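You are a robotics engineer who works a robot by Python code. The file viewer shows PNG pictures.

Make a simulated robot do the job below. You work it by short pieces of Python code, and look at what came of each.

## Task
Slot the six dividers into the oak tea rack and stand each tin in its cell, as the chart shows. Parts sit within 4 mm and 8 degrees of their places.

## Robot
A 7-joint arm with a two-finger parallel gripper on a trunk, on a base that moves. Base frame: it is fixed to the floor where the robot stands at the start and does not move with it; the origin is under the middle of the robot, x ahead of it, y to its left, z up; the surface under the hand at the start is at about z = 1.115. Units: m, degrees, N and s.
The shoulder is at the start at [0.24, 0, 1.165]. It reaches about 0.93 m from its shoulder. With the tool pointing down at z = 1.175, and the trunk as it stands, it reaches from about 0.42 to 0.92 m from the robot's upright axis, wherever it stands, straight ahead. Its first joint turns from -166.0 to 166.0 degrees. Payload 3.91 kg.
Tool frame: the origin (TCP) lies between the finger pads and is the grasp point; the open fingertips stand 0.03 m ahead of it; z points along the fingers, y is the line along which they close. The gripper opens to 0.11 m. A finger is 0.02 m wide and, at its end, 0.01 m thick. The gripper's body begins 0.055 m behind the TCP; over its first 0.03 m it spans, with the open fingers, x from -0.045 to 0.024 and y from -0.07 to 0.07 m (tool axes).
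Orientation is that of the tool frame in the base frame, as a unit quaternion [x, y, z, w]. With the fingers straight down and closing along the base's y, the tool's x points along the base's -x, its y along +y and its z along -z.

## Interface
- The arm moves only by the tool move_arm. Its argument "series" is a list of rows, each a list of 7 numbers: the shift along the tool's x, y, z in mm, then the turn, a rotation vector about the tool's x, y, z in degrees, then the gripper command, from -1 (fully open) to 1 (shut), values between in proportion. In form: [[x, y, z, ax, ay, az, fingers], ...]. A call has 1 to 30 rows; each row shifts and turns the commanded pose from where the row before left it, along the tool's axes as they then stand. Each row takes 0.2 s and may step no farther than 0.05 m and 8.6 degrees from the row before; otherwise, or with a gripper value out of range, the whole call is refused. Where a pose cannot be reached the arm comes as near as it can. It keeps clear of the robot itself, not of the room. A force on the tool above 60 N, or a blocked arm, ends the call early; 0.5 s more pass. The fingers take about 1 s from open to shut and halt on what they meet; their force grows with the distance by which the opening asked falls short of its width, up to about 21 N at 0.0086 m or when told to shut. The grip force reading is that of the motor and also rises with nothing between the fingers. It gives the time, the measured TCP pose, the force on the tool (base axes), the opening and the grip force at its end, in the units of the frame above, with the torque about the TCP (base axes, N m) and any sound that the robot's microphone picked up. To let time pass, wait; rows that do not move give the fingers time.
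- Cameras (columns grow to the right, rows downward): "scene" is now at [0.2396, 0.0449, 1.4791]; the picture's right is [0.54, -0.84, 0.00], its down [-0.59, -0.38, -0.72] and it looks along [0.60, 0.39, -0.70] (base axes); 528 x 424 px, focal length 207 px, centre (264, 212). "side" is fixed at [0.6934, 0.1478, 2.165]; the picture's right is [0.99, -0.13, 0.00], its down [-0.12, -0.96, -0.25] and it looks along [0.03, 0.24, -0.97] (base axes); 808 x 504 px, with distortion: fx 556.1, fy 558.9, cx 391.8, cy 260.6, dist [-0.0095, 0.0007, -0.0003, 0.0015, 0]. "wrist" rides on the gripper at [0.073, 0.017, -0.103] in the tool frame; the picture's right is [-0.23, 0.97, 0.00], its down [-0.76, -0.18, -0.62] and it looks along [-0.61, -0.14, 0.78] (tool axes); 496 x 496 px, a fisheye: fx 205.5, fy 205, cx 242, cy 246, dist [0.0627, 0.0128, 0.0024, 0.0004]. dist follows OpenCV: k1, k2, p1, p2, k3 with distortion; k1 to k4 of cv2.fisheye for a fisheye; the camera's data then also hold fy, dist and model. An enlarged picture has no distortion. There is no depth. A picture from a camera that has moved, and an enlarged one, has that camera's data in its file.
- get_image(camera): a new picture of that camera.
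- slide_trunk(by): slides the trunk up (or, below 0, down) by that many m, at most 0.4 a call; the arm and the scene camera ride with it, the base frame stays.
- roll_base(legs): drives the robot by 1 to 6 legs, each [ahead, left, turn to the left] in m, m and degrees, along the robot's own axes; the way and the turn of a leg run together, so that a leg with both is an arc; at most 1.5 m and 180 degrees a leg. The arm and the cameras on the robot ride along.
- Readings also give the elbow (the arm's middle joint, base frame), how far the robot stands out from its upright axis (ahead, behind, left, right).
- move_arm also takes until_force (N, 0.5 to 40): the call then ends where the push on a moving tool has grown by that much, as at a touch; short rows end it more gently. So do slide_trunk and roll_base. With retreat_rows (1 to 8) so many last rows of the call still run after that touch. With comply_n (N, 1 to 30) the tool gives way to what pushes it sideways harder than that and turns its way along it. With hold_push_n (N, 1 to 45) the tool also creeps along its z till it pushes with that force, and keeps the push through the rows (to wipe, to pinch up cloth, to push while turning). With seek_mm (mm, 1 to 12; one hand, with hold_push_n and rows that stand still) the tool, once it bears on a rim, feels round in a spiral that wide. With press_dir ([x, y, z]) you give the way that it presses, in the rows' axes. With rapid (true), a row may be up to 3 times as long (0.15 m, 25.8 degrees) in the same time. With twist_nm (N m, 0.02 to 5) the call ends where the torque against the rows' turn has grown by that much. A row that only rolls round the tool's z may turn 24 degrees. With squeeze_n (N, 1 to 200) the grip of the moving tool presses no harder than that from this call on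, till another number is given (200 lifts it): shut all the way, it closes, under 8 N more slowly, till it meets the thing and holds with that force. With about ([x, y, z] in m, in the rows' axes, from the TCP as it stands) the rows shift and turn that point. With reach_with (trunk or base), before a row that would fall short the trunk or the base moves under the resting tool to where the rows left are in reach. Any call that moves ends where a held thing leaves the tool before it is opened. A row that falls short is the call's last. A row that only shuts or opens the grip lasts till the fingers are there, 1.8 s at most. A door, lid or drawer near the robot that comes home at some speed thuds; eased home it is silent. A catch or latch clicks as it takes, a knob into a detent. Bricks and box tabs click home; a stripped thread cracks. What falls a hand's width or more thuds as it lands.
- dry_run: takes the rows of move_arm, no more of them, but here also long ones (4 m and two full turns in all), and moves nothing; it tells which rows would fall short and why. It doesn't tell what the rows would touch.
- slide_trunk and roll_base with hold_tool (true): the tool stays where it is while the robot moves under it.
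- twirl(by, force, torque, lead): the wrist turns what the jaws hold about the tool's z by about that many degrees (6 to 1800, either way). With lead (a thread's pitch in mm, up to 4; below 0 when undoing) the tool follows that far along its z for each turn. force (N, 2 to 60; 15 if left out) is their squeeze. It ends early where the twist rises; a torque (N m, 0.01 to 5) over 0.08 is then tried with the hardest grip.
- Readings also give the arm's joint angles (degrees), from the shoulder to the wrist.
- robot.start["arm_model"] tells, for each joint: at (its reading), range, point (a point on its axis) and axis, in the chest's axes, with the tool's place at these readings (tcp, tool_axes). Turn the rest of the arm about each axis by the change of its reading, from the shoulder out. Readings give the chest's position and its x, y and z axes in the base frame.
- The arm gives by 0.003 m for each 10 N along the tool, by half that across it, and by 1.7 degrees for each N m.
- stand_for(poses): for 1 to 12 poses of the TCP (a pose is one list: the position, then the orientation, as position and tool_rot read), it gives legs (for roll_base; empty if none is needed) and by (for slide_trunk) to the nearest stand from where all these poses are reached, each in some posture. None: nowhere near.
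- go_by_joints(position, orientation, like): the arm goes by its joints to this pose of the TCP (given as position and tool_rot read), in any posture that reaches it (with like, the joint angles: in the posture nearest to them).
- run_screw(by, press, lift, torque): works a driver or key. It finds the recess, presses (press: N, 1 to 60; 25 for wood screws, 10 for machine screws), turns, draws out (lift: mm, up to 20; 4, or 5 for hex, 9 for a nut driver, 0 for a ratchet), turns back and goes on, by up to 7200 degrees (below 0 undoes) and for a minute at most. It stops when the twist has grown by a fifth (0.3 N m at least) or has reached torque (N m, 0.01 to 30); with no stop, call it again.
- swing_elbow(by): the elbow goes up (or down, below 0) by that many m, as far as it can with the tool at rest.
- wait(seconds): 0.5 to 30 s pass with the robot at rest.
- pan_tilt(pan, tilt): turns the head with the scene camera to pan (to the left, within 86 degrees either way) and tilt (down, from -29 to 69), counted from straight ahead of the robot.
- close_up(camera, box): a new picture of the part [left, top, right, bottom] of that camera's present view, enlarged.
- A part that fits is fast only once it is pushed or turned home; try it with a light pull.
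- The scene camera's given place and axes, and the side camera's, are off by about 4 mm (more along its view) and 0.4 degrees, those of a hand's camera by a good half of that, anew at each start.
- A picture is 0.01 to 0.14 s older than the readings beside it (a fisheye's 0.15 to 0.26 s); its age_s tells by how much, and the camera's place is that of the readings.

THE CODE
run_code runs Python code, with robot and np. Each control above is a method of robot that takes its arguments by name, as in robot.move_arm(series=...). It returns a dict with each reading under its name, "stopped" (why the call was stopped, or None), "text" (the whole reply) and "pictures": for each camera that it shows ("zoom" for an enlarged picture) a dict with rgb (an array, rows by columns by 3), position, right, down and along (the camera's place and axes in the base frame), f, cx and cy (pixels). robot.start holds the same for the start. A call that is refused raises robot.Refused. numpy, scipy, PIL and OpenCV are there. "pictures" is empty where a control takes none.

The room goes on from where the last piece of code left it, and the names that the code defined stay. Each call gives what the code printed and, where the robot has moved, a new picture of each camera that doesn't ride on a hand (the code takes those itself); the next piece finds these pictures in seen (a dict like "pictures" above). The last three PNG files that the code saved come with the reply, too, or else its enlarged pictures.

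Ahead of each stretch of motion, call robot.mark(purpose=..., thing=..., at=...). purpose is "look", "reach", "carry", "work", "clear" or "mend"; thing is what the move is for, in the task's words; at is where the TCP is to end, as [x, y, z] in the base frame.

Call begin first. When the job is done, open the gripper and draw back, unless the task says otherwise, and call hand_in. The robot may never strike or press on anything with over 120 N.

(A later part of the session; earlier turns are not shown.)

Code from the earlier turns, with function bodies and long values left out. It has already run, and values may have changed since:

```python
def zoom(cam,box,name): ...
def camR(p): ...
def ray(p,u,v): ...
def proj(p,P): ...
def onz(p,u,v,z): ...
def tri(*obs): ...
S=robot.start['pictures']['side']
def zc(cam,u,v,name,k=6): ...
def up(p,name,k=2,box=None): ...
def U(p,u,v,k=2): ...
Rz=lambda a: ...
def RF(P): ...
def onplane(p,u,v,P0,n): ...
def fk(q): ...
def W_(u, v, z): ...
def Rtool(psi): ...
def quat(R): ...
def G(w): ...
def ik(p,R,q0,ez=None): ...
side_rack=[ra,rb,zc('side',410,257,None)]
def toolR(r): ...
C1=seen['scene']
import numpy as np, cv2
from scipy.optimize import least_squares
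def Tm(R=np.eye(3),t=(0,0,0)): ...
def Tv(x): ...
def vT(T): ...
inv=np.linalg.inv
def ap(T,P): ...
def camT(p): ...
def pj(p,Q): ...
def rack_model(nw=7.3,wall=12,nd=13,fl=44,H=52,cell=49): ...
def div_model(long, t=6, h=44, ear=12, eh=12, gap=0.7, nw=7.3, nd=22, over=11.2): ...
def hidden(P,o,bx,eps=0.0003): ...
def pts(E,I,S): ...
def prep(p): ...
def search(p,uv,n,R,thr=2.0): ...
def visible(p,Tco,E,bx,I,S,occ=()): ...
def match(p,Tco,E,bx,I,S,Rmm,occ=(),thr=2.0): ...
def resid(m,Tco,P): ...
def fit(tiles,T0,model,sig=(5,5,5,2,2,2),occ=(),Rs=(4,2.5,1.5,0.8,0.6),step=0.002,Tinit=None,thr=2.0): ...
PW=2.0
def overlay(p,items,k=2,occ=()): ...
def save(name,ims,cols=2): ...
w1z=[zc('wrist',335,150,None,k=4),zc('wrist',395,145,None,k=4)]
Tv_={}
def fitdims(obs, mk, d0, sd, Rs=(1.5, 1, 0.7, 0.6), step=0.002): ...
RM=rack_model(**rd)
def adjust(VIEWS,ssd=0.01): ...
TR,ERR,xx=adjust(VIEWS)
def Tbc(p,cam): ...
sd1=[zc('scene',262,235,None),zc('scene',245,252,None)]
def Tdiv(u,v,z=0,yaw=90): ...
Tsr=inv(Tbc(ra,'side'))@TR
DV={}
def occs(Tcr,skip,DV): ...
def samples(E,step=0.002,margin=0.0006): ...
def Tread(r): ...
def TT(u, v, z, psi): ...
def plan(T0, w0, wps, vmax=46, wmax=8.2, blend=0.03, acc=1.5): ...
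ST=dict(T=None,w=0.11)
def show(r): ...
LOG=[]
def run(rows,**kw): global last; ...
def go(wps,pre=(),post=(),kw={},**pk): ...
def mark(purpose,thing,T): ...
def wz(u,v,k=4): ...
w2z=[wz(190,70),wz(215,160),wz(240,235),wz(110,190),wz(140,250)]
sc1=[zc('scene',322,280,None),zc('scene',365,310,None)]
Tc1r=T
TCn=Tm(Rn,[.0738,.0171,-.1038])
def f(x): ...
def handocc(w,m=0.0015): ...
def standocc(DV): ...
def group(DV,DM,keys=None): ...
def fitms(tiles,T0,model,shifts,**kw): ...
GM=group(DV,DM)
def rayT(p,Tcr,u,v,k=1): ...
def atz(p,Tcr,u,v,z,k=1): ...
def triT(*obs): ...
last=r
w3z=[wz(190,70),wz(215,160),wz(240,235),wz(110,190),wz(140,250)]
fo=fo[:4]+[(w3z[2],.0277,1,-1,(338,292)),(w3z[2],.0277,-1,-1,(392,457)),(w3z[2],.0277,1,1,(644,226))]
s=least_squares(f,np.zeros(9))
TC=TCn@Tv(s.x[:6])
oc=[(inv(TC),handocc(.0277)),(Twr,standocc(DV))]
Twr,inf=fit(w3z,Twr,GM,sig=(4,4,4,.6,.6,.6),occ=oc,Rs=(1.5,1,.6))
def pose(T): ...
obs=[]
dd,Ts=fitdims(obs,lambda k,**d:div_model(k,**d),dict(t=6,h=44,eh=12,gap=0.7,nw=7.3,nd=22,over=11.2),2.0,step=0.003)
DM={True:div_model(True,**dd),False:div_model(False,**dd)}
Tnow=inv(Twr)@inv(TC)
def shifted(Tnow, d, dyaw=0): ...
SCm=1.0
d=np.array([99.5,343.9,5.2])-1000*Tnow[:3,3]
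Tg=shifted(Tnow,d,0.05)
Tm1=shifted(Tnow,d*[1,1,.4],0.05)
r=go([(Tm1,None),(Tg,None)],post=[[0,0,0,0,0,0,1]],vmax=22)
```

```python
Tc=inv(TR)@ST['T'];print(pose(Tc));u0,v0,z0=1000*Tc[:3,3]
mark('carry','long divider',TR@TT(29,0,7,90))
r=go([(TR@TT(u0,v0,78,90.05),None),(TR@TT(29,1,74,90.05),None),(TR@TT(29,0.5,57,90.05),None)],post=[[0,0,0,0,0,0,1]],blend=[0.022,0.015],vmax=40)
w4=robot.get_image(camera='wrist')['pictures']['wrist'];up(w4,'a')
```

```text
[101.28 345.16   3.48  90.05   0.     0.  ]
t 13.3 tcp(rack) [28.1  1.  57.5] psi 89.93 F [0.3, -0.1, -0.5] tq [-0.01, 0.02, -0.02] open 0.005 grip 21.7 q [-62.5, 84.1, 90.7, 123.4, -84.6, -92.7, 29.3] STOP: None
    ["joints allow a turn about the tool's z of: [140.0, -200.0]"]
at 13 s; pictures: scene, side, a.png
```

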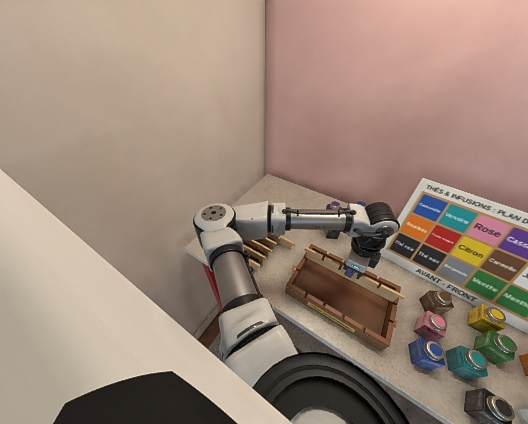

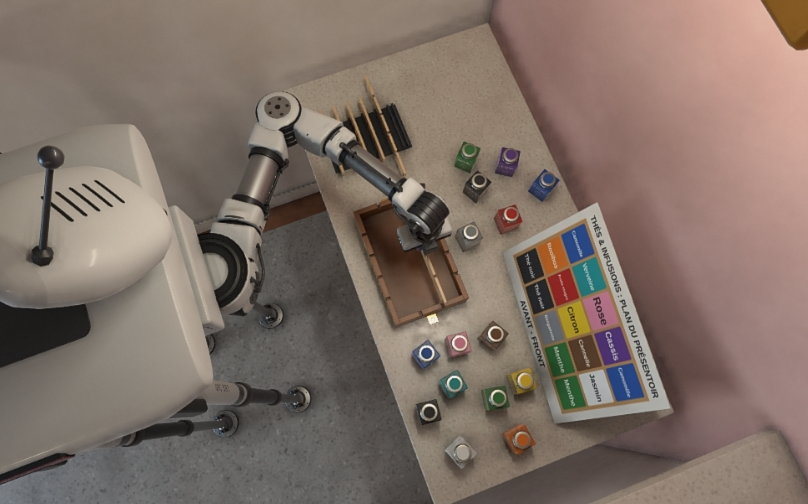

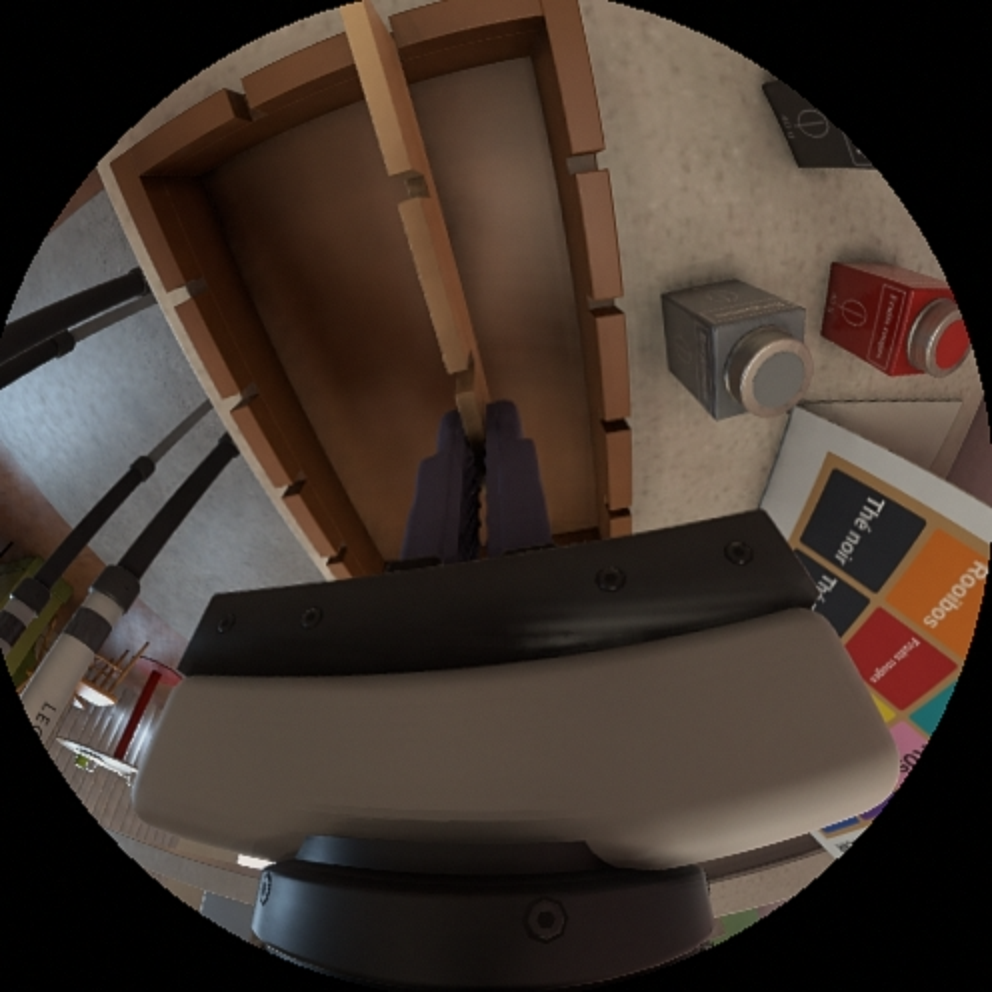

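```python
def fitR(vs,T0,model,sig=(3,3,3,1,1,1),Rs=(3,2,1.2,0.8,0.6),step=0.002,x0=None,thr=2.0):
    E,bx=model;I,S=samples(E,step);P=pts(E,I,S);sig=np.array(sig,float);x=np.zeros(6) if x0 is None else np.array(x0,float)
    for R in Rs:
        ms=[(m,Tcr) for m,Tcr in((match(p,Tcr@T0@Tv(x),E,bx,I,S,R,oc,thr),Tcr) for p,Tcr,oc in vs) if m]
        f=lambda x:np.concatenate([resid(m,Tcr@T0@Tv(x),P)/max(0.6,0.25*R*m['sc'],0.12*m['sc']) for m,Tcr in ms]+[np.tile(x/sig/2,4)*PW])
        s=least_squares(f,x,loss='cauchy',x_scale=np.minimum(sig,1));x=s.x
    r=np.concatenate([resid(m,Tcr@T0@Tv(x),P)/m['w']/m['sc'] for m,Tcr in ms])
    return T0@Tv(x),dict(x=x,n=len(r),med=float(np.median(np.abs(r))),score=int((np.abs(r)<.3).sum()),sd=np.sqrt(np.diag(np.linalg.pinv(s.jac.T@s.jac))))
def linkbox(a,b,h):
    d=b-a;L=np.linalg.norm(d);x=d/L;y=np.cross([0,0,1.],x);y/=np.linalg.norm(y);return Tm(np.c_[x,y,np.cross(x,y)],a),np.array([[(-h,L+h*.8),(-h,h),(-h,h)]])
def armocc(r,Tt,w):  # occluders in the rack frame
    el=ap(inv(TR),np.array(r['elbow']));wr=ap(Tt,np.array([0,0,-.205]));sh=ap(inv(TR),np.array(r['chest position'])+0.1*np.array(r['chest axes'][0]))
    return [(Tt,np.concatenate([handocc(w),[[(-.048,.048),(-.05,.05),(-.26,-.09)]],[[(-.027,.027),(-.073,.073),(-.105,-.05)]]])),linkbox(el,wr,.052),linkbox(sh,el,.06)]
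def toc(Tcr,oc): return [(Tcr@T,b) for T,b in oc]
def zat(cam,full,Tcr,X,k=6):
    uv=pj(full,ap(Tcr,np.array([X],float)/1000))[0];Wd,H={'side':(808,504),'scene':(528,424),'wrist':(496,496)}[cam]
    return zc(cam,float(np.clip(uv[0],Wd/k/2,Wd-Wd/k/2)),float(np.clip(uv[1],H/k/2,H-H/k/2)),None,k=k)
OFF=np.array([1.8,1.3,-1.7])
def tool_guess():
    T=inv(TR)@ST['T'];T[:3,3]-=OFF/1000;return T
def inhand(T): return T
Tth0=Tm(np.diag([1.,-1,-1]),[0,0,0.008])  # divider in the tool
PLACED={}
def measure_div(long,wt,Tth=Tth0,pics=True):
    global Tc1r
    Tt=tool_guess();w=last['opening'];M=DM[long];Td=Tt@Tth;arm=armocc(last,Tt,w)
    pl=[(T,DM[k[0]=='L'][1]) for k,T in PLACED.items()]
    wt=[wz(*q) for q in wt];Twr=inv(TC)@inv(Tt)
    hw=[(inv(TC),handocc(w))]
    Twr,i1=fit(wt,Twr,RM,sig=(4,4,4,.6,.6,.6),occ=hw+toc(Twr,pl+[(Td,M[1])]),Rs=(4,2.5,1.5,1,.6))
    Tt=inv(Twr)@inv(TC);Td=Tt@Tth;arm=armocc(last,Tt,w)
    ends=[1000*ap(Td,np.array([s*(.11 if long else .06),0,-.03])) for s in(1,-1)]
    ct=[zat('scene',C1,Tc1r,X,k=5) for X in ends];st=[zat('side',S,Tsr,X) for X in ends]
    Tc,i2=fit(ct,Tc1r,RM,sig=(1,1,1,.1,.1,.1),occ=toc(Tc1r,arm+pl+[(Td,M[1])]),Rs=(1.5,1,.6))
    Ts,i3=fit(st,Tsr,RM,sig=(.5,.5,.5,.05,.05,.05),occ=toc(Tsr,arm+pl+[(Td,M[1])]),Rs=(1.5,1,.6))
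    rk=pl+[(np.eye(4),RM[1])]
    vw=[(p,Twr,hw+toc(Twr,rk)) for p in wt];vc=[(p,Tc,toc(Tc,arm+rk)) for p in ct];vs=[(p,Ts,toc(Ts,arm+rk)) for p in st]
    Td,i4=max((fitR(vw+vc+vs,Td,M,x0=[dx,0,0,0,0,0],Rs=(2,1.2,.8,.6)) for dx in(-1.5,0,1.5)),key=lambda a:a[1]['score'])
    print('rack fits',[(i['n'],round(i['med'],2)) for i in(i1,i2,i3)],'scene',i2['x'],'side',i3['x'])
    print('tool',pose(Tt),'cmd',pose(inv(TR)@ST['T']));print('divider',pose(Td),i4['n'],round(i4['med'],2),'in hand',vT(inv(Tth0)@inv(Tt)@Td))
    for n,v in(('wrist',vw),('scene+side',vc+vs)):
        T,i=fitR(v,Td,M,sig=(1,1,1,.5,.3,.3),Rs=(.8,.6));print('  ',n,pose(T),i['n'],round(i['med'],2))
    if pics:
        save('a',[overlay(p,[(Twr,RM),(Twr@Td,M)],2,hw) for p in wt[:4]])
        save('b',[overlay(p,[(Tc,RM),(Tc@Td,M)],2,toc(Tc,arm)) for p in ct]);save('c',[overlay(p,[(Ts,RM),(Ts@Td,M)],1,toc(Ts,arm)) for p in st])
    return dict(Tt=Tt,Td=Td,Twr=Twr,wt=wt,sd=i1['sd'],Tc=Tc,Ts=Ts,ct=ct,st=st)
WL=[(205,65),(230,165),(290,190),(105,125),(140,225)]
m=measure_div(True,WL)
```

```text
rack fits [(1389, 0.12), (883, 0.14), (820, 0.15)] scene [-0.0582  0.0443  2.0712 -0.0006  0.024  -0.0114] side [-0.6246 -0.8918  5.48   -0.1888 -0.0036  0.0071]
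tool [28.49 -0.52 58.24 89.98 -0.04 -0.12] cmd [29.    0.5  57.   90.05  0.    0.  ]
divider [28.64  1.71 49.88 90.08 -0.02 -0.51] 1077 0.16 in hand [ 2.249  -0.1542 -0.3621 -0.0608 -0.6328  0.1012]
   wrist [28.51  0.78 49.55 90.05 -0.13 -0.45] 455 0.07
   scene+side [28.7   1.82 49.78 89.99  0.01 -0.37] 683 0.14
at 13 s; pictures: a.png, c.png
```

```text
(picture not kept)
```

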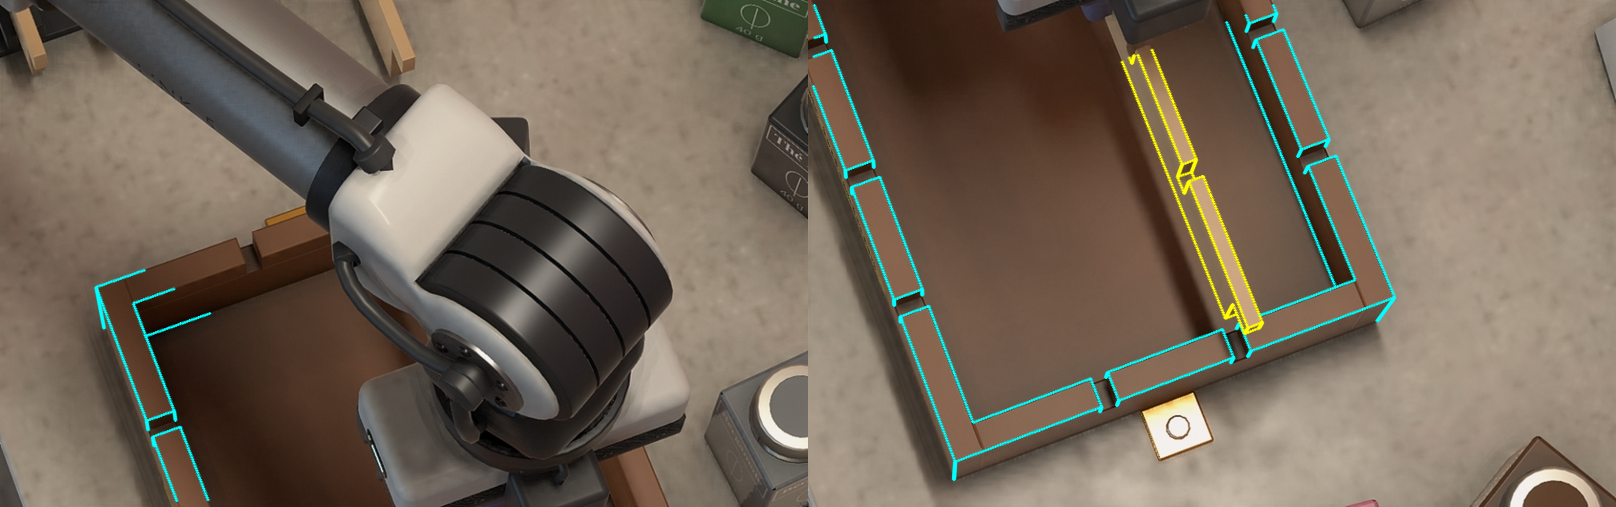

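```python
M=DM[True];arm=armocc(last,m['Tt'],.005)
def crop_at(p,Tcr,X,items,half=70,k=7,occ=()):
    im=overlay(p,items,k,occ);uv=(pj(p,ap(Tcr,np.array([X],float)/1000))[0]*k).astype(int);h=half*k
    im=cv2.copyMakeBorder(im,h,h,h,h,cv2.BORDER_CONSTANT);return im[max(uv[1],0):uv[1]+2*h,max(uv[0],0):uv[0]+2*h]
ce=[zat('scene',C1,m['Tc'],[28,s*125,20]) for s in(1,-1)]
save('a',[crop_at(p,m['Tc'],[28,s*125,20],[(m['Tc'],RM),(m['Tc']@m['Td'],M)],half=90,k=5) for p,s in zip(ce,(1,-1))])
save('b',crop_at(m['st'][1],m['Ts'],[28,-125,20],[(m['Ts'],RM),(m['Ts']@m['Td'],M)],half=100,k=5))
```

```text
at 13 s; pictures: a.png, b.png
```

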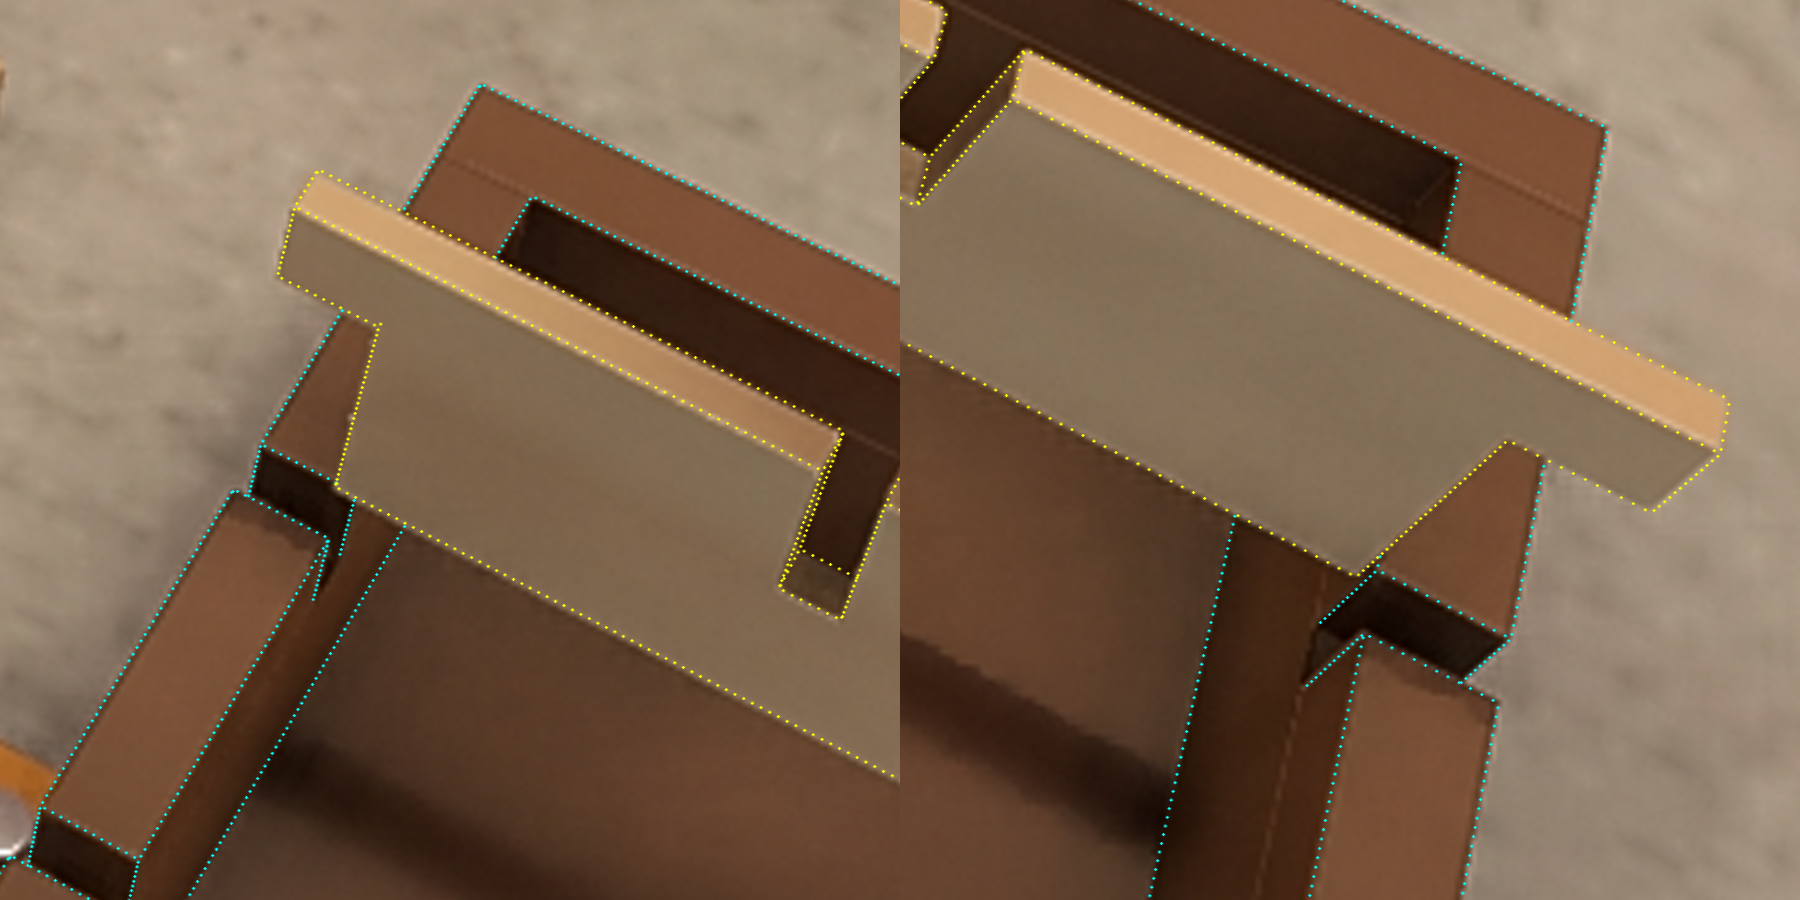

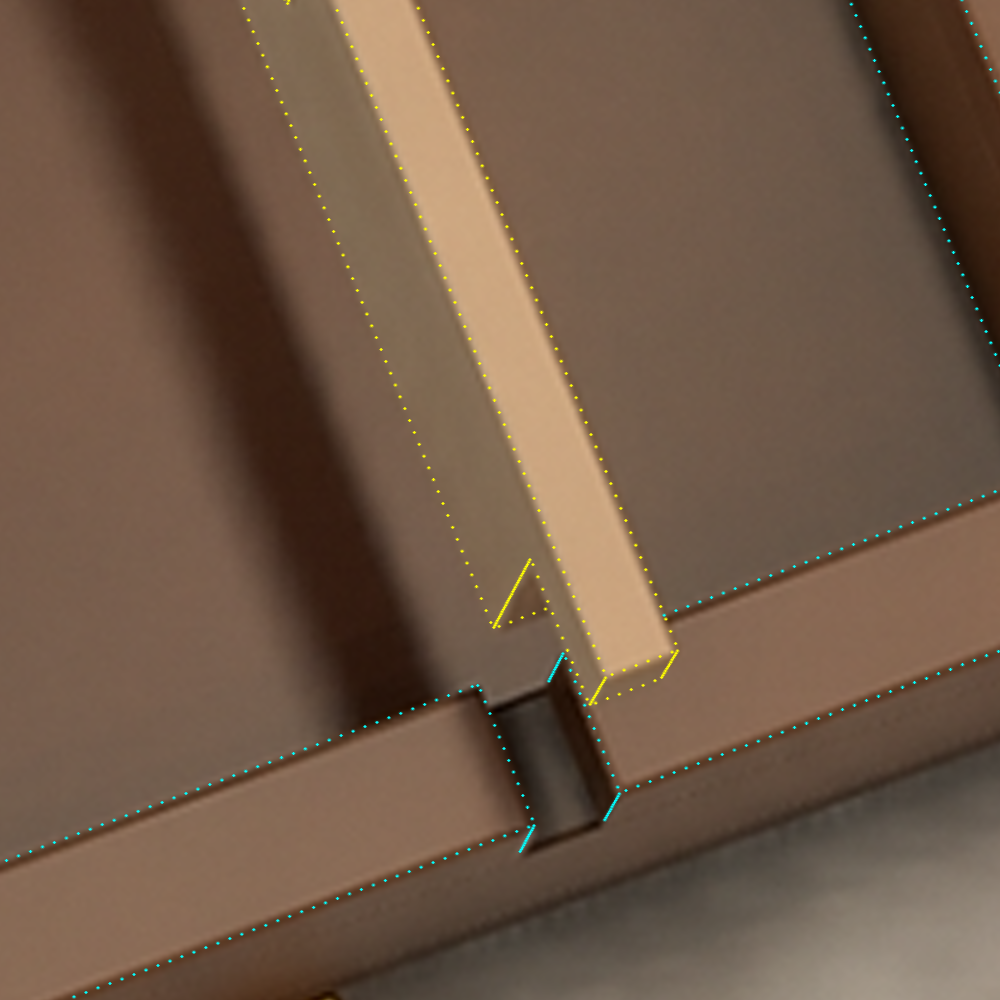

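```python
def rack2(**d):
    E,b=rack_model(**d);keep=~((np.abs(E[:,0,2]-E[:,1,2])<1e-9)&(E[:,0,2]<-0.03));return E[keep],b
hw=[(inv(TC),handocc(.005))]
obs=[dict(tiles=m['wt'],T=m['Twr'],sig=(5,5,5,.5,.5,.5),kind=0,occ=hw+toc(m['Twr'],[(m['Td'],M[1])])),dict(tiles=sc1,T=Tc1r,sig=(5,5,5,.5,.5,.5),kind=0),dict(tiles=side_rack,T=Tv_['side'],sig=(5,5,5,.5,.5,.5),kind=0),dict(tiles=w1z,T=Tv_['w1'],sig=(5,5,5,.5,.5,.5),kind=0)]
for o in obs:
    d,Ts=fitdims([o],lambda k,**d:rack2(**d),dict(nw=7.1,wall=12,cell=49.2),2.0,Rs=(1,.7,.6));print(d,pose(inv(Ts[0])@(inv(TC) if o is obs[0] else np.eye(4))))
rd2,Ts=fitdims(obs,lambda k,**d:rack2(**d),dict(nw=7.1,wall=12,cell=49.2),2.0,Rs=(1,.7,.6));print(rd2,pose(inv(Ts[0])@inv(TC)))
o=dict(tiles=ce,T=m['Tc']@m['Td'],sig=(2,2,2,.5,.5,.5),kind=True,occ=toc(m['Tc'],arm))
d,T_=fitdims([o],lambda k,**d:div_model(k,**d),dd,1.0,Rs=(1,.7,.6));print(d,pose(inv(m['Tc'])@T_[0]))
```

```text
{'nw': np.float64(6.85), 'wall': np.float64(11.88), 'cell': np.float64(48.98)} [28.38 -0.62 57.91 89.97 -0.04 -0.11]
{'nw': np.float64(6.87), 'wall': np.float64(11.76), 'cell': np.float64(49.07)} [-373.49   42.08  597.75  -56.73   34.2    22.41]
{'nw': np.float64(7.34), 'wall': np.float64(11.7), 'cell': np.float64(49.71)} [-157.59 -295.85 1279.64  -20.54    4.85   12.85]
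{'nw': np.float64(6.74), 'wall': np.float64(11.71), 'cell': np.float64(49.14)} [-122.96 -250.67  407.5    76.99   34.63   -8.04]
{'nw': np.float64(6.97), 'wall': np.float64(11.81), 'cell': np.float64(49.2)} [28.44 -0.58 58.03 89.98 -0.05 -0.12]
{'t': np.float64(5.58), 'h': np.float64(44.35), 'eh': np.float64(12.99), 'gap': np.float64(0.58), 'nw': np.float64(6.9), 'nd': np.float64(22.16), 'over': np.float64(11.2)} [28.42  1.87 50.18 90.12  0.   -0.48]
at 13 s; pictures: none, as the robot has not moved
```

```python
RM=rack2(nw=6.85,wall=11.85,cell=49.05,fl=44.7)
dd=dict(t=5.8,h=44.2,eh=12.9,gap=0.58,nw=6.9,nd=22.2,over=11.25);DM={True:div_model(True,**dd),False:div_model(False,**dd)}
Tc1r,i=fit(sc1,Tc1r,RM,Rs=(1,.6,.6));Tsr_adj=Tsr.copy();Tsr,i=fit(side_rack,Tv_['side'],RM,sig=(5,5,5,.15,.15,.5),Rs=(1,.6,.6))
r=robot.wait(seconds=0.5);show(r);last=r
m=measure_div(True,WL,Tth=inv(m['Tt'])@m['Td'],pics=False)
```

```text
t 13.8 tcp(rack) [28.1  1.1 57.4] psi 89.93 F [0.5, 0.4, -0.1] tq [-0.03, -0.03, -0.03] open 0.005 grip 21.1 q [-62.5, 84.1, 90.7, 123.4, -84.6, -92.7, 29.3] STOP: None
    ['mean force: [0.04, -0.33, -0.65]']
rack fits [(1196, 0.07), (793, 0.1), (783, 0.09)] scene [-0.0206 -0.022   1.9641  0.0346 -0.0286  0.0203] side [-0.0092  0.2211 -0.4528 -0.0121 -0.0117 -0.0065]
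tool [28.69  0.64 57.71 89.99 -0.04 -0.09] cmd [29.    0.5  57.   90.05  0.    0.  ]
divider [28.78  1.91 49.34 90.08 -0.07 -0.38] 1146 0.1 in hand [ 1.2771 -0.0934 -0.3702 -0.1173 -0.4721  0.0969]
   wrist [28.72  1.97 49.1  90.07 -0.11 -0.39] 452 0.06
   scene+side [28.93  1.83 49.25 90.03 -0.01 -0.38] 691 0.13
at 14 s; pictures: scene, side, 096_zoom.png, 097_zoom.png, 098_zoom.png
```

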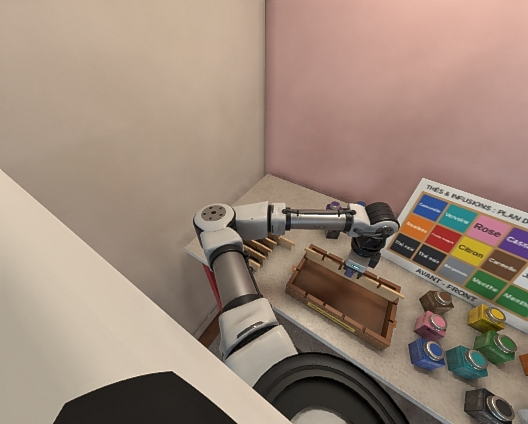

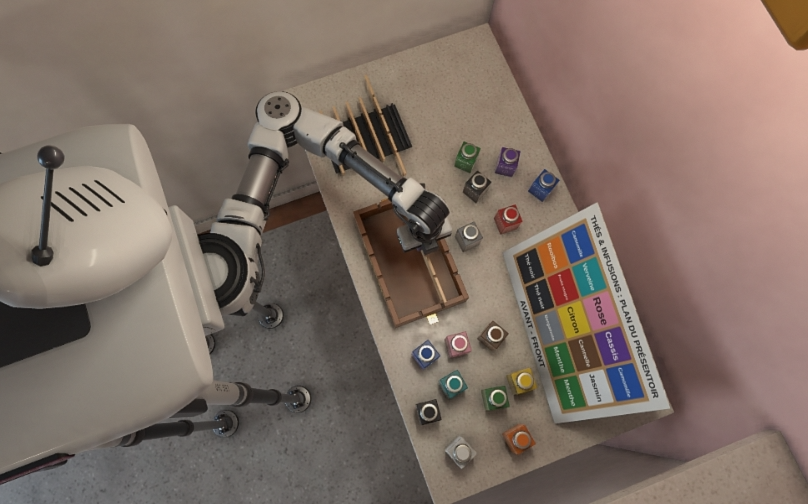

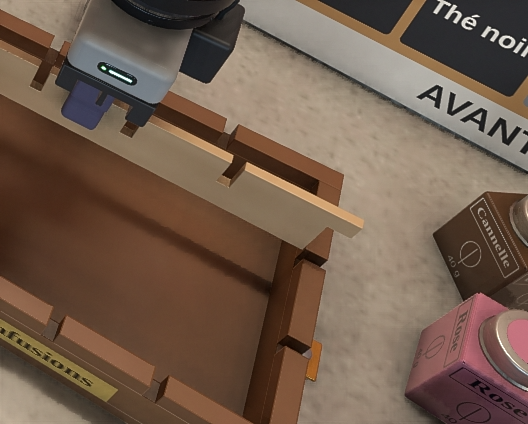

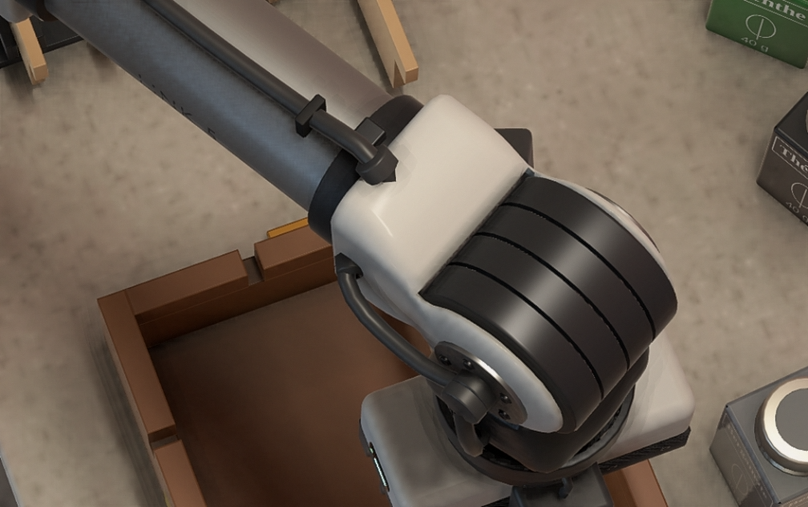

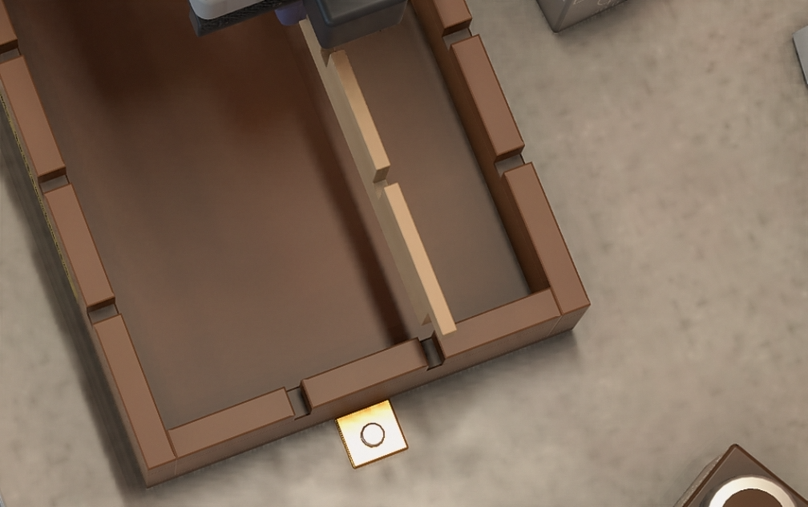

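```python
def cmd_for(m,Tdes):
    # commanded tool pose that puts the held part at Tdes (rack frame), from the last look
    return m['Tcmd']@inv(m['Tt'])@Tdes@inv(m['Td'])@m['Tt']
m['Tcmd']=ST['T'].copy()
def line(Ts,steps):
    rows=[];Tp=ST['T']
    for T,n in zip(Ts,steps):
        x=vT(inv(Tp)@T);T0=Tp
        for i in range(1,n+1):
            Tn=T0@Tv(x*i/n);rows.append([round(float(a),3) for a in vT(inv(Tp)@Tn)]+[round(G(ST['w']),4)]);Tp=Tn
    return rows
def still(n): return [[0,0,0,0,0,0,round(G(ST['w']),4)]]*n
r=run(line([cmd_for(m,Tdiv(27.5,0,47.5)),cmd_for(m,Tdiv(27.5,0,45.5)),cmd_for(m,Tdiv(27.5,0,16))],[1,1,6])+still(2),until_force=4)
OFF=1000*((inv(TR)@m['Tcmd'])[:3,3]-m['Tt'][:3,3]);print(OFF)
m=measure_div(True,WL,Tth=inv(m['Tt'])@m['Td']);m['Tcmd']=ST['T'].copy()
```

```text
t 16.0 tcp(rack) [28.5 -2.9 23.6] psi 89.93 F [0.1, 0.6, -1.5] tq [0.03, 0.02, 0.0] open 0.005 grip 21.4 q [-62.9, 81.3, 94.5, 122.8, -80.7, -90.5, 29.9] STOP: None
    ['mean force: [0.43, -0.23, -0.32]', "joints allow a turn about the tool's z of: [140.0, -210.0]"]
[ 0.3128 -0.1425 -0.713 ]
rack fits [(984, 0.08), (710, 0.11), (745, 0.11)] scene [ 0.012  -0.035   1.879   0.0393 -0.0158  0.0256] side [ 0.0192  0.2997 -0.7502 -0.0406 -0.0171  0.0117]
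tool [27.97 -1.09 25.02 90.   -0.2  -0.8 ] cmd [27.76 -1.3  23.67 89.97 -0.07 -0.38]
divider [28.    0.07 16.79 90.06  0.13  0.29] 1080 0.1 in hand [ 1.2721 -0.0587 -0.2111 -0.0755 -0.5061  0.0577]
   wrist [27.95  0.13 16.45 90.08  0.04  0.35] 481 0.05
   scene+side [28.16 -0.04 16.87 89.98  0.33  0.26] 604 0.13
at 16 s; pictures: scene, side, a.png, c.png
```

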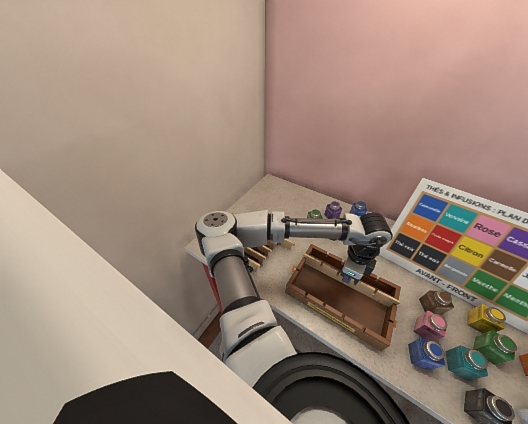

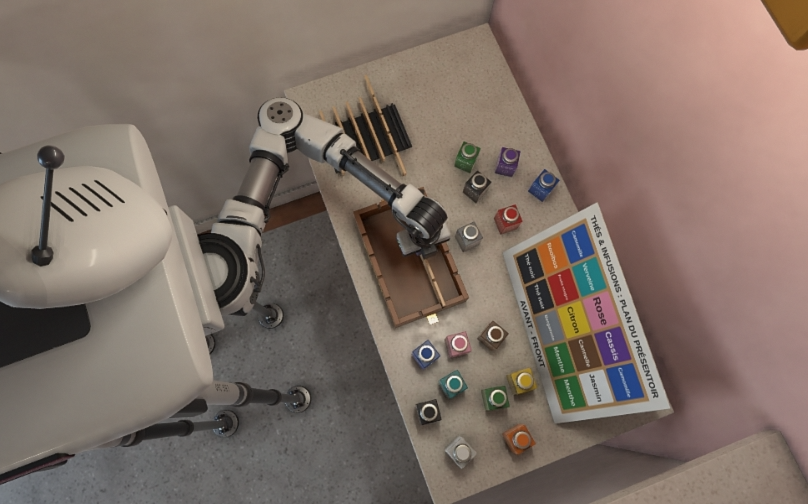

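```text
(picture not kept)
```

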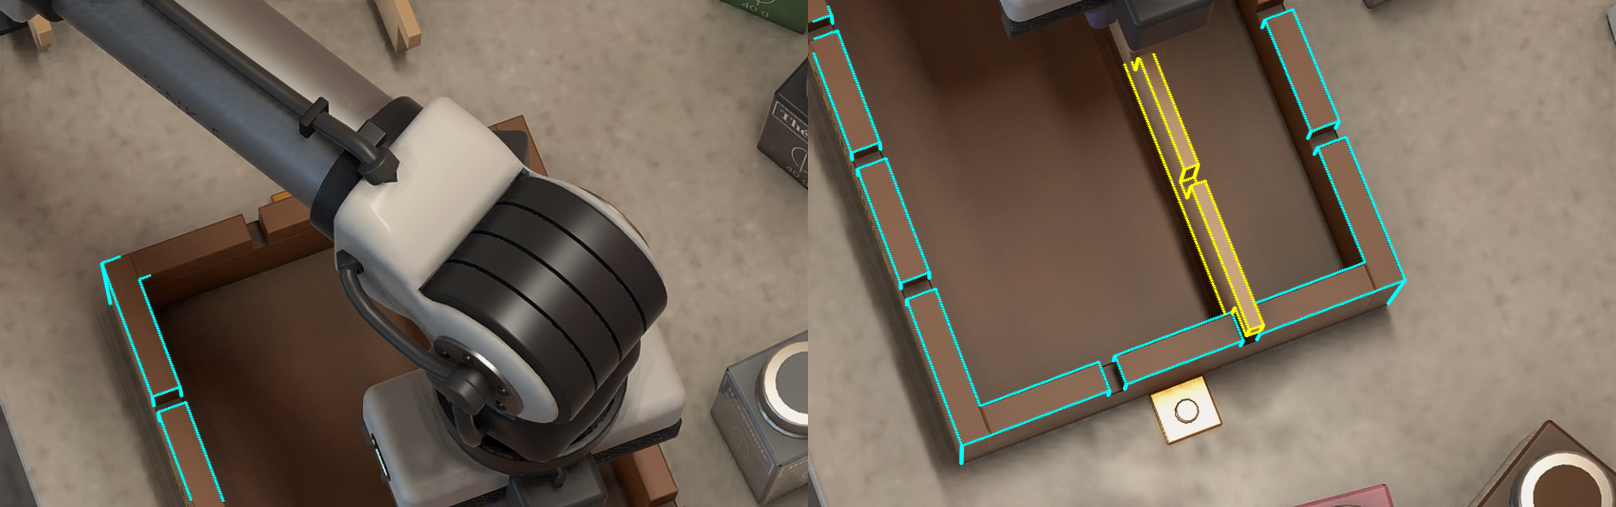

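```python
def Tdv(u,v,z,yaw=90,tilt=0): return Tdiv(u,v,z,yaw)@Tv([0,0,0,0,tilt,0])
r=run(line([cmd_for(m,Tdv(27.5,0,15,90,.12)),cmd_for(m,Tdv(27.5,0,11,90,.12)),cmd_for(m,Tdv(27.5,0,-2.5,90,.12))],[1,2,4]),until_force=5)
if r['stopped'] is None: r=robot.wait(seconds=0.5);show(r);last=r
m2=measure_div(True,WL,Tth=inv(m['Tt'])@m['Td'],pics=False)
save('a',[cv2.resize(p['rgb'],None,fx=1.5,fy=1.5,interpolation=cv2.INTER_CUBIC) for p in m2['ct']])
```

```text
t 18.4 tcp(rack) [27.6 -1.4  6.3] psi 89.84 F [-0.4, 0.8, 0.2] tq [0.0, -0.03, 0.01] open 0.005 grip 21.6 q [-62.7, 80.4, 97.2, 122.3, -78.2, -88.9, 29.9] STOP: stopped in row 7: the force on the tool changed by as much as was asked; the commanded pose now lies on the row's line, as far along as the tool got
    ["joints allow a turn about the tool's z of: [140.0, -210.0]", "stopped in row 7: the force on the tool changed by as much as was asked; the commanded pose now lies on the row's line, as far along as the tool got"]
rack fits [(799, 0.07), (728, 0.11), (759, 0.11)] scene [ 0.0087  0.0115 -1.299   0.0151 -0.0086  0.0263] side [-0.011   0.3117 -0.837  -0.2942 -0.0207  0.0004]
tool [27.53 -1.75  8.04 89.98 -0.09 -0.44] cmd [27.57 -1.36  6.34 89.84 -0.04 -0.32]
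divider [27.56 -0.5  -0.18 90.03  0.08 -0.03] 1064 0.1 in hand [ 1.3105 -0.0431 -0.2102 -0.0104 -0.4706  0.0466]
   wrist [27.54 -0.47 -0.46 90.04  0.08 -0.06] 462 0.05
   scene+side [27.63 -0.57 -0.08 89.96  0.05 -0.04] 598 0.13
at 18 s; pictures: scene, side, a.png
```

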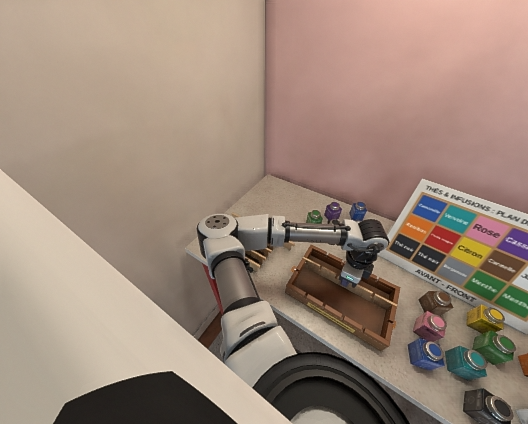

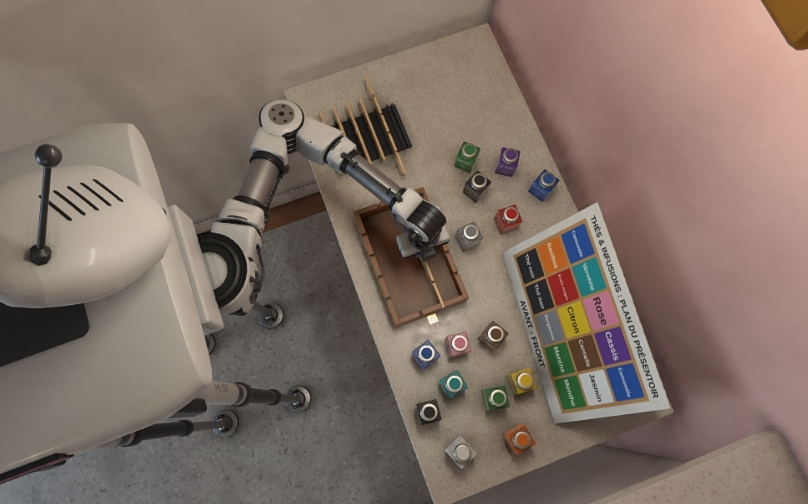

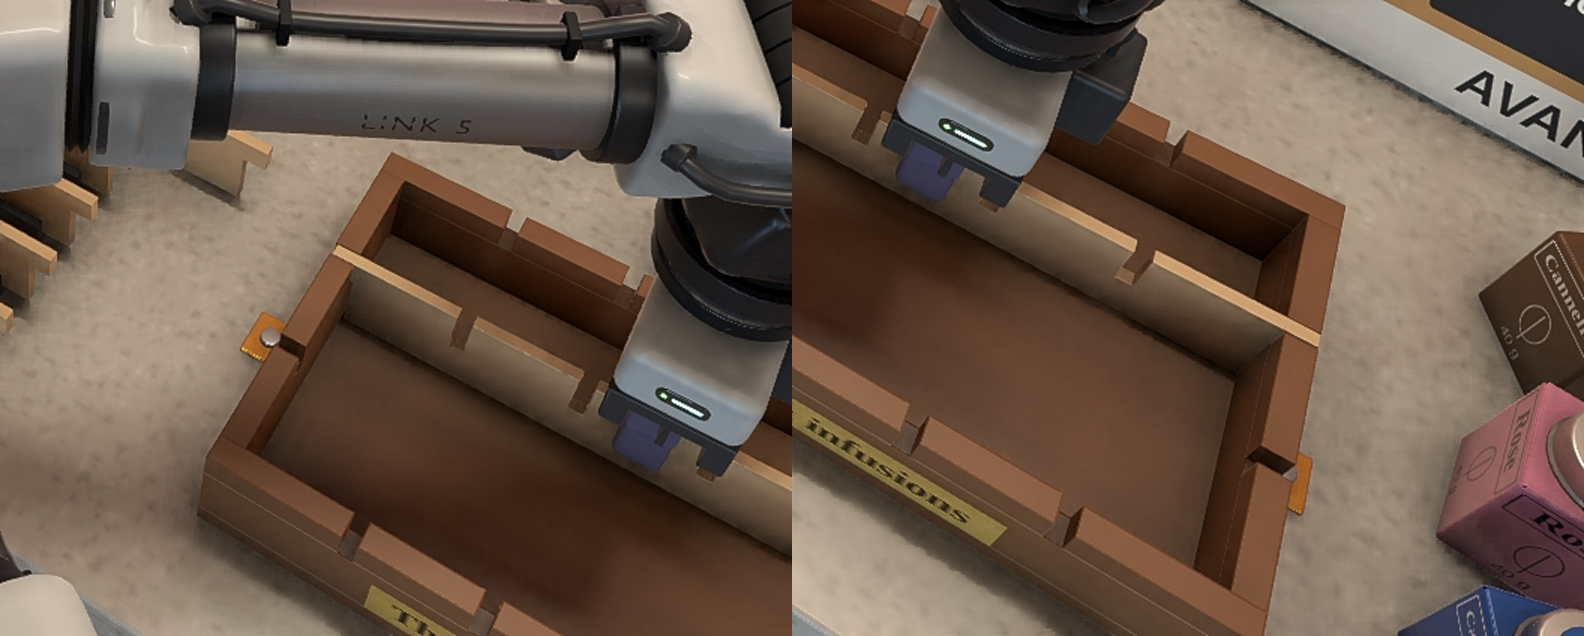

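```python
import re
ST['T']=cmd_for(m,Tdv(27.5,0,-0.2,90,.12))
def run(rows,**kw):
    global last
    r=robot.move_arm(series=rows,**kw);last=r;LOG.append((rows,kw,{k:v for k,v in r.items() if k!='pictures'}))
    k=len(rows);mm=re.search(r'in row (\d+)',r['stopped'] or '')
    if mm: k=int(mm.group(1))
    Ts=[ST['T']]
    for row in rows[:k]: Ts.append(Ts[-1]@Tv(row[:6]))
    ST['T']=Ts[-1];ST['w']=(1-rows[k-1][6])/2*0.11
    if r['stopped']:
        if 'on the row' in r['stopped']:
            j=k
            while j>1 and np.linalg.norm(rows[j-1][:3])<1e-6: j-=1
            a=Ts[j-1][:3,3];d=Ts[j][:3,3]-a;t=(np.array(r['position'])-a)@d/(d@d+1e-12);ST['T']=Ts[j].copy();ST['T'][:3,3]=a+d*min(t,1)
        else: ST['T']=Tread(r)
    show(r);return r
def show(r):
    print('t',r['clock'],'tcp',pose(inv(TR)@Tread(r)),'F',r['wrist_force'],'tq',r['ft_torque'],'open',r['opening'],'grip',r['finger_force'],'q',r['joint angles'],('STOP: '+r['stopped'][:75]) if r['stopped'] else '')
    ex=[l for l in r['text'].split('\n') if l.split(':')[0] not in ('clock','position','tool_rot','wrist_force','ft_torque','opening','finger_force','joint angles','elbow','trunk travel left (down, up)','robot x, y, heading','stands out','chest position','chest axes','head pan, tilt',"joints allow a turn about the tool's z of") and l!=r['stopped']]
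    if ex: print('   ',ex)
r=run([[0.5,0,0,0,0,0,1]]+still(2))
m2=measure_div(True,WL,Tth=inv(m['Tt'])@m['Td'],pics=False);save('a',m2['ct'][0]['rgb'])
```

```text
t 19.6 tcp [27.57 -1.36  6.34 89.93 -0.04 -0.32] F [0.1, -0.2, 0.1] tq [-0.03, 0.02, -0.02] open 0.005 grip 21.6 q [-62.7, 80.3, 97.2, 122.3, -78.2, -88.9, 29.8] 
    ['mean force: [0.1, -0.05, 0.06]']
rack fits [(813, 0.07), (735, 0.12), (767, 0.11)] scene [-0.0626 -0.1468 -1.2661  0.0279 -0.0067  0.0185] side [-0.0124  0.3087 -0.5968 -0.0493 -0.0476  0.0157]
tool [27.68 -0.75  8.06 89.98 -0.08 -0.46] cmd [27.28 -0.76  6.67 89.91  0.05 -0.21]
divider [27.6  -0.47 -0.17 89.97  0.01  0.01] 971 0.13 in hand [ 0.3385  0.0687 -0.23   -0.0709 -0.4452 -0.0042]
   wrist [27.62  0.35 -0.89 90.02  0.   -0.12] 444 0.05
   scene+side [27.61 -0.56 -0.06 89.98  0.07 -0.04] 562 0.13
at 20 s; pictures: scene, side, a.png
```

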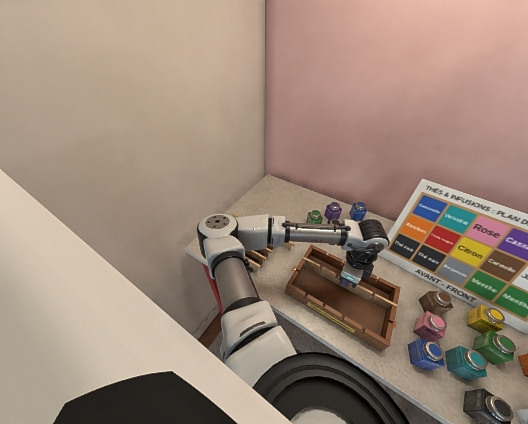

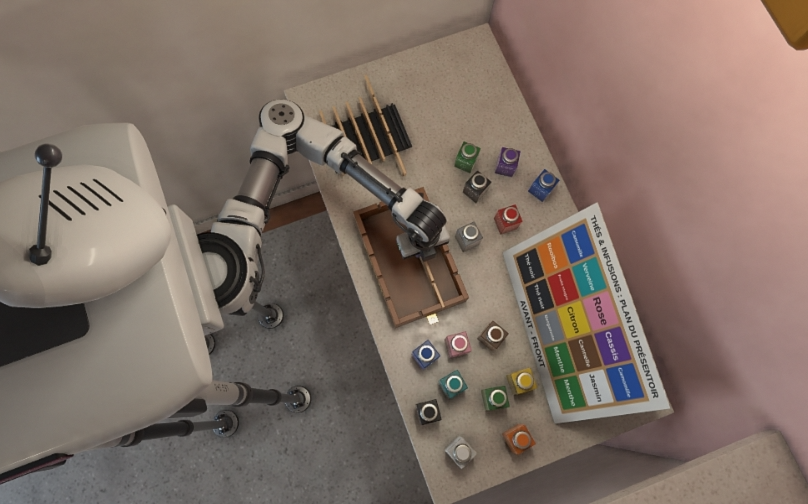

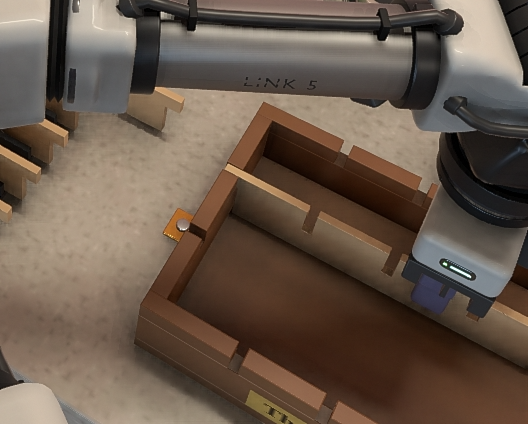

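```python
r=robot.wait(seconds=0.5);show(r);last=r
m3=measure_div(True,WL,Tth=inv(m['Tt'])@m['Td'],pics=False)
print([p['age_s'] for p in m3['wt']+m3['ct']+m3['st']],[p['age_s'] for p in m2['wt']+m2['ct']+m2['st']])
ce=[zat('scene',C1,m3['Tc'],[28,s*135,0]) for s in(1,-1)]
save('a',[crop_at(p,m3['Tc'],[28,s*135,0],[(m3['Tc'],RM),(m3['Tc']@m3['Td'],M)],half=50,k=8) for p,s in zip(ce,(1,-1))])
save('b',crop_at(m3['st'][1],m3['Ts'],[28,-135,0],[],half=50,k=8))
```

```text
t 20.1 tcp [27.45 -1.44  6.34 89.93 -0.04 -0.32] F [-0.1, 0.9, -0.5] tq [0.0, 0.0, 0.04] open 0.005 grip 21.4 q [-62.7, 80.3, 97.2, 122.3, -78.2, -88.9, 29.8] 
    ['mean force: [-0.28, 1.49, -0.09]']
rack fits [(801, 0.07), (735, 0.11), (757, 0.09)] scene [-0.0666 -0.1191 -1.2704  0.0246 -0.01    0.0187] side [-0.0086  0.3765 -0.8395 -0.0197 -0.384  -0.0012]
tool [27.44 -1.76  8.04 90.01 -0.08 -0.42] cmd [27.28 -0.76  6.67 89.91  0.05 -0.21]
divider [27.49 -0.5  -0.17 90.07  0.11 -0.03] 1081 0.1 in hand [ 1.3202 -0.0605 -0.2049  0.0274 -0.4522  0.0655]
   wrist [27.46 -0.48 -0.47 90.07  0.07 -0.08] 461 0.05
   scene+side [27.6  -0.58 -0.04 90.    0.29 -0.08] 614 0.14
[0.184, 0.184, 0.184, 0.184, 0.184, 0.026, 0.026, 0.045, 0.045] [0.173, 0.173, 0.173, 0.173, 0.173, 0.015, 0.015, 0.035, 0.035]
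at 20 s; pictures: scene, side, a.png, b.png
```

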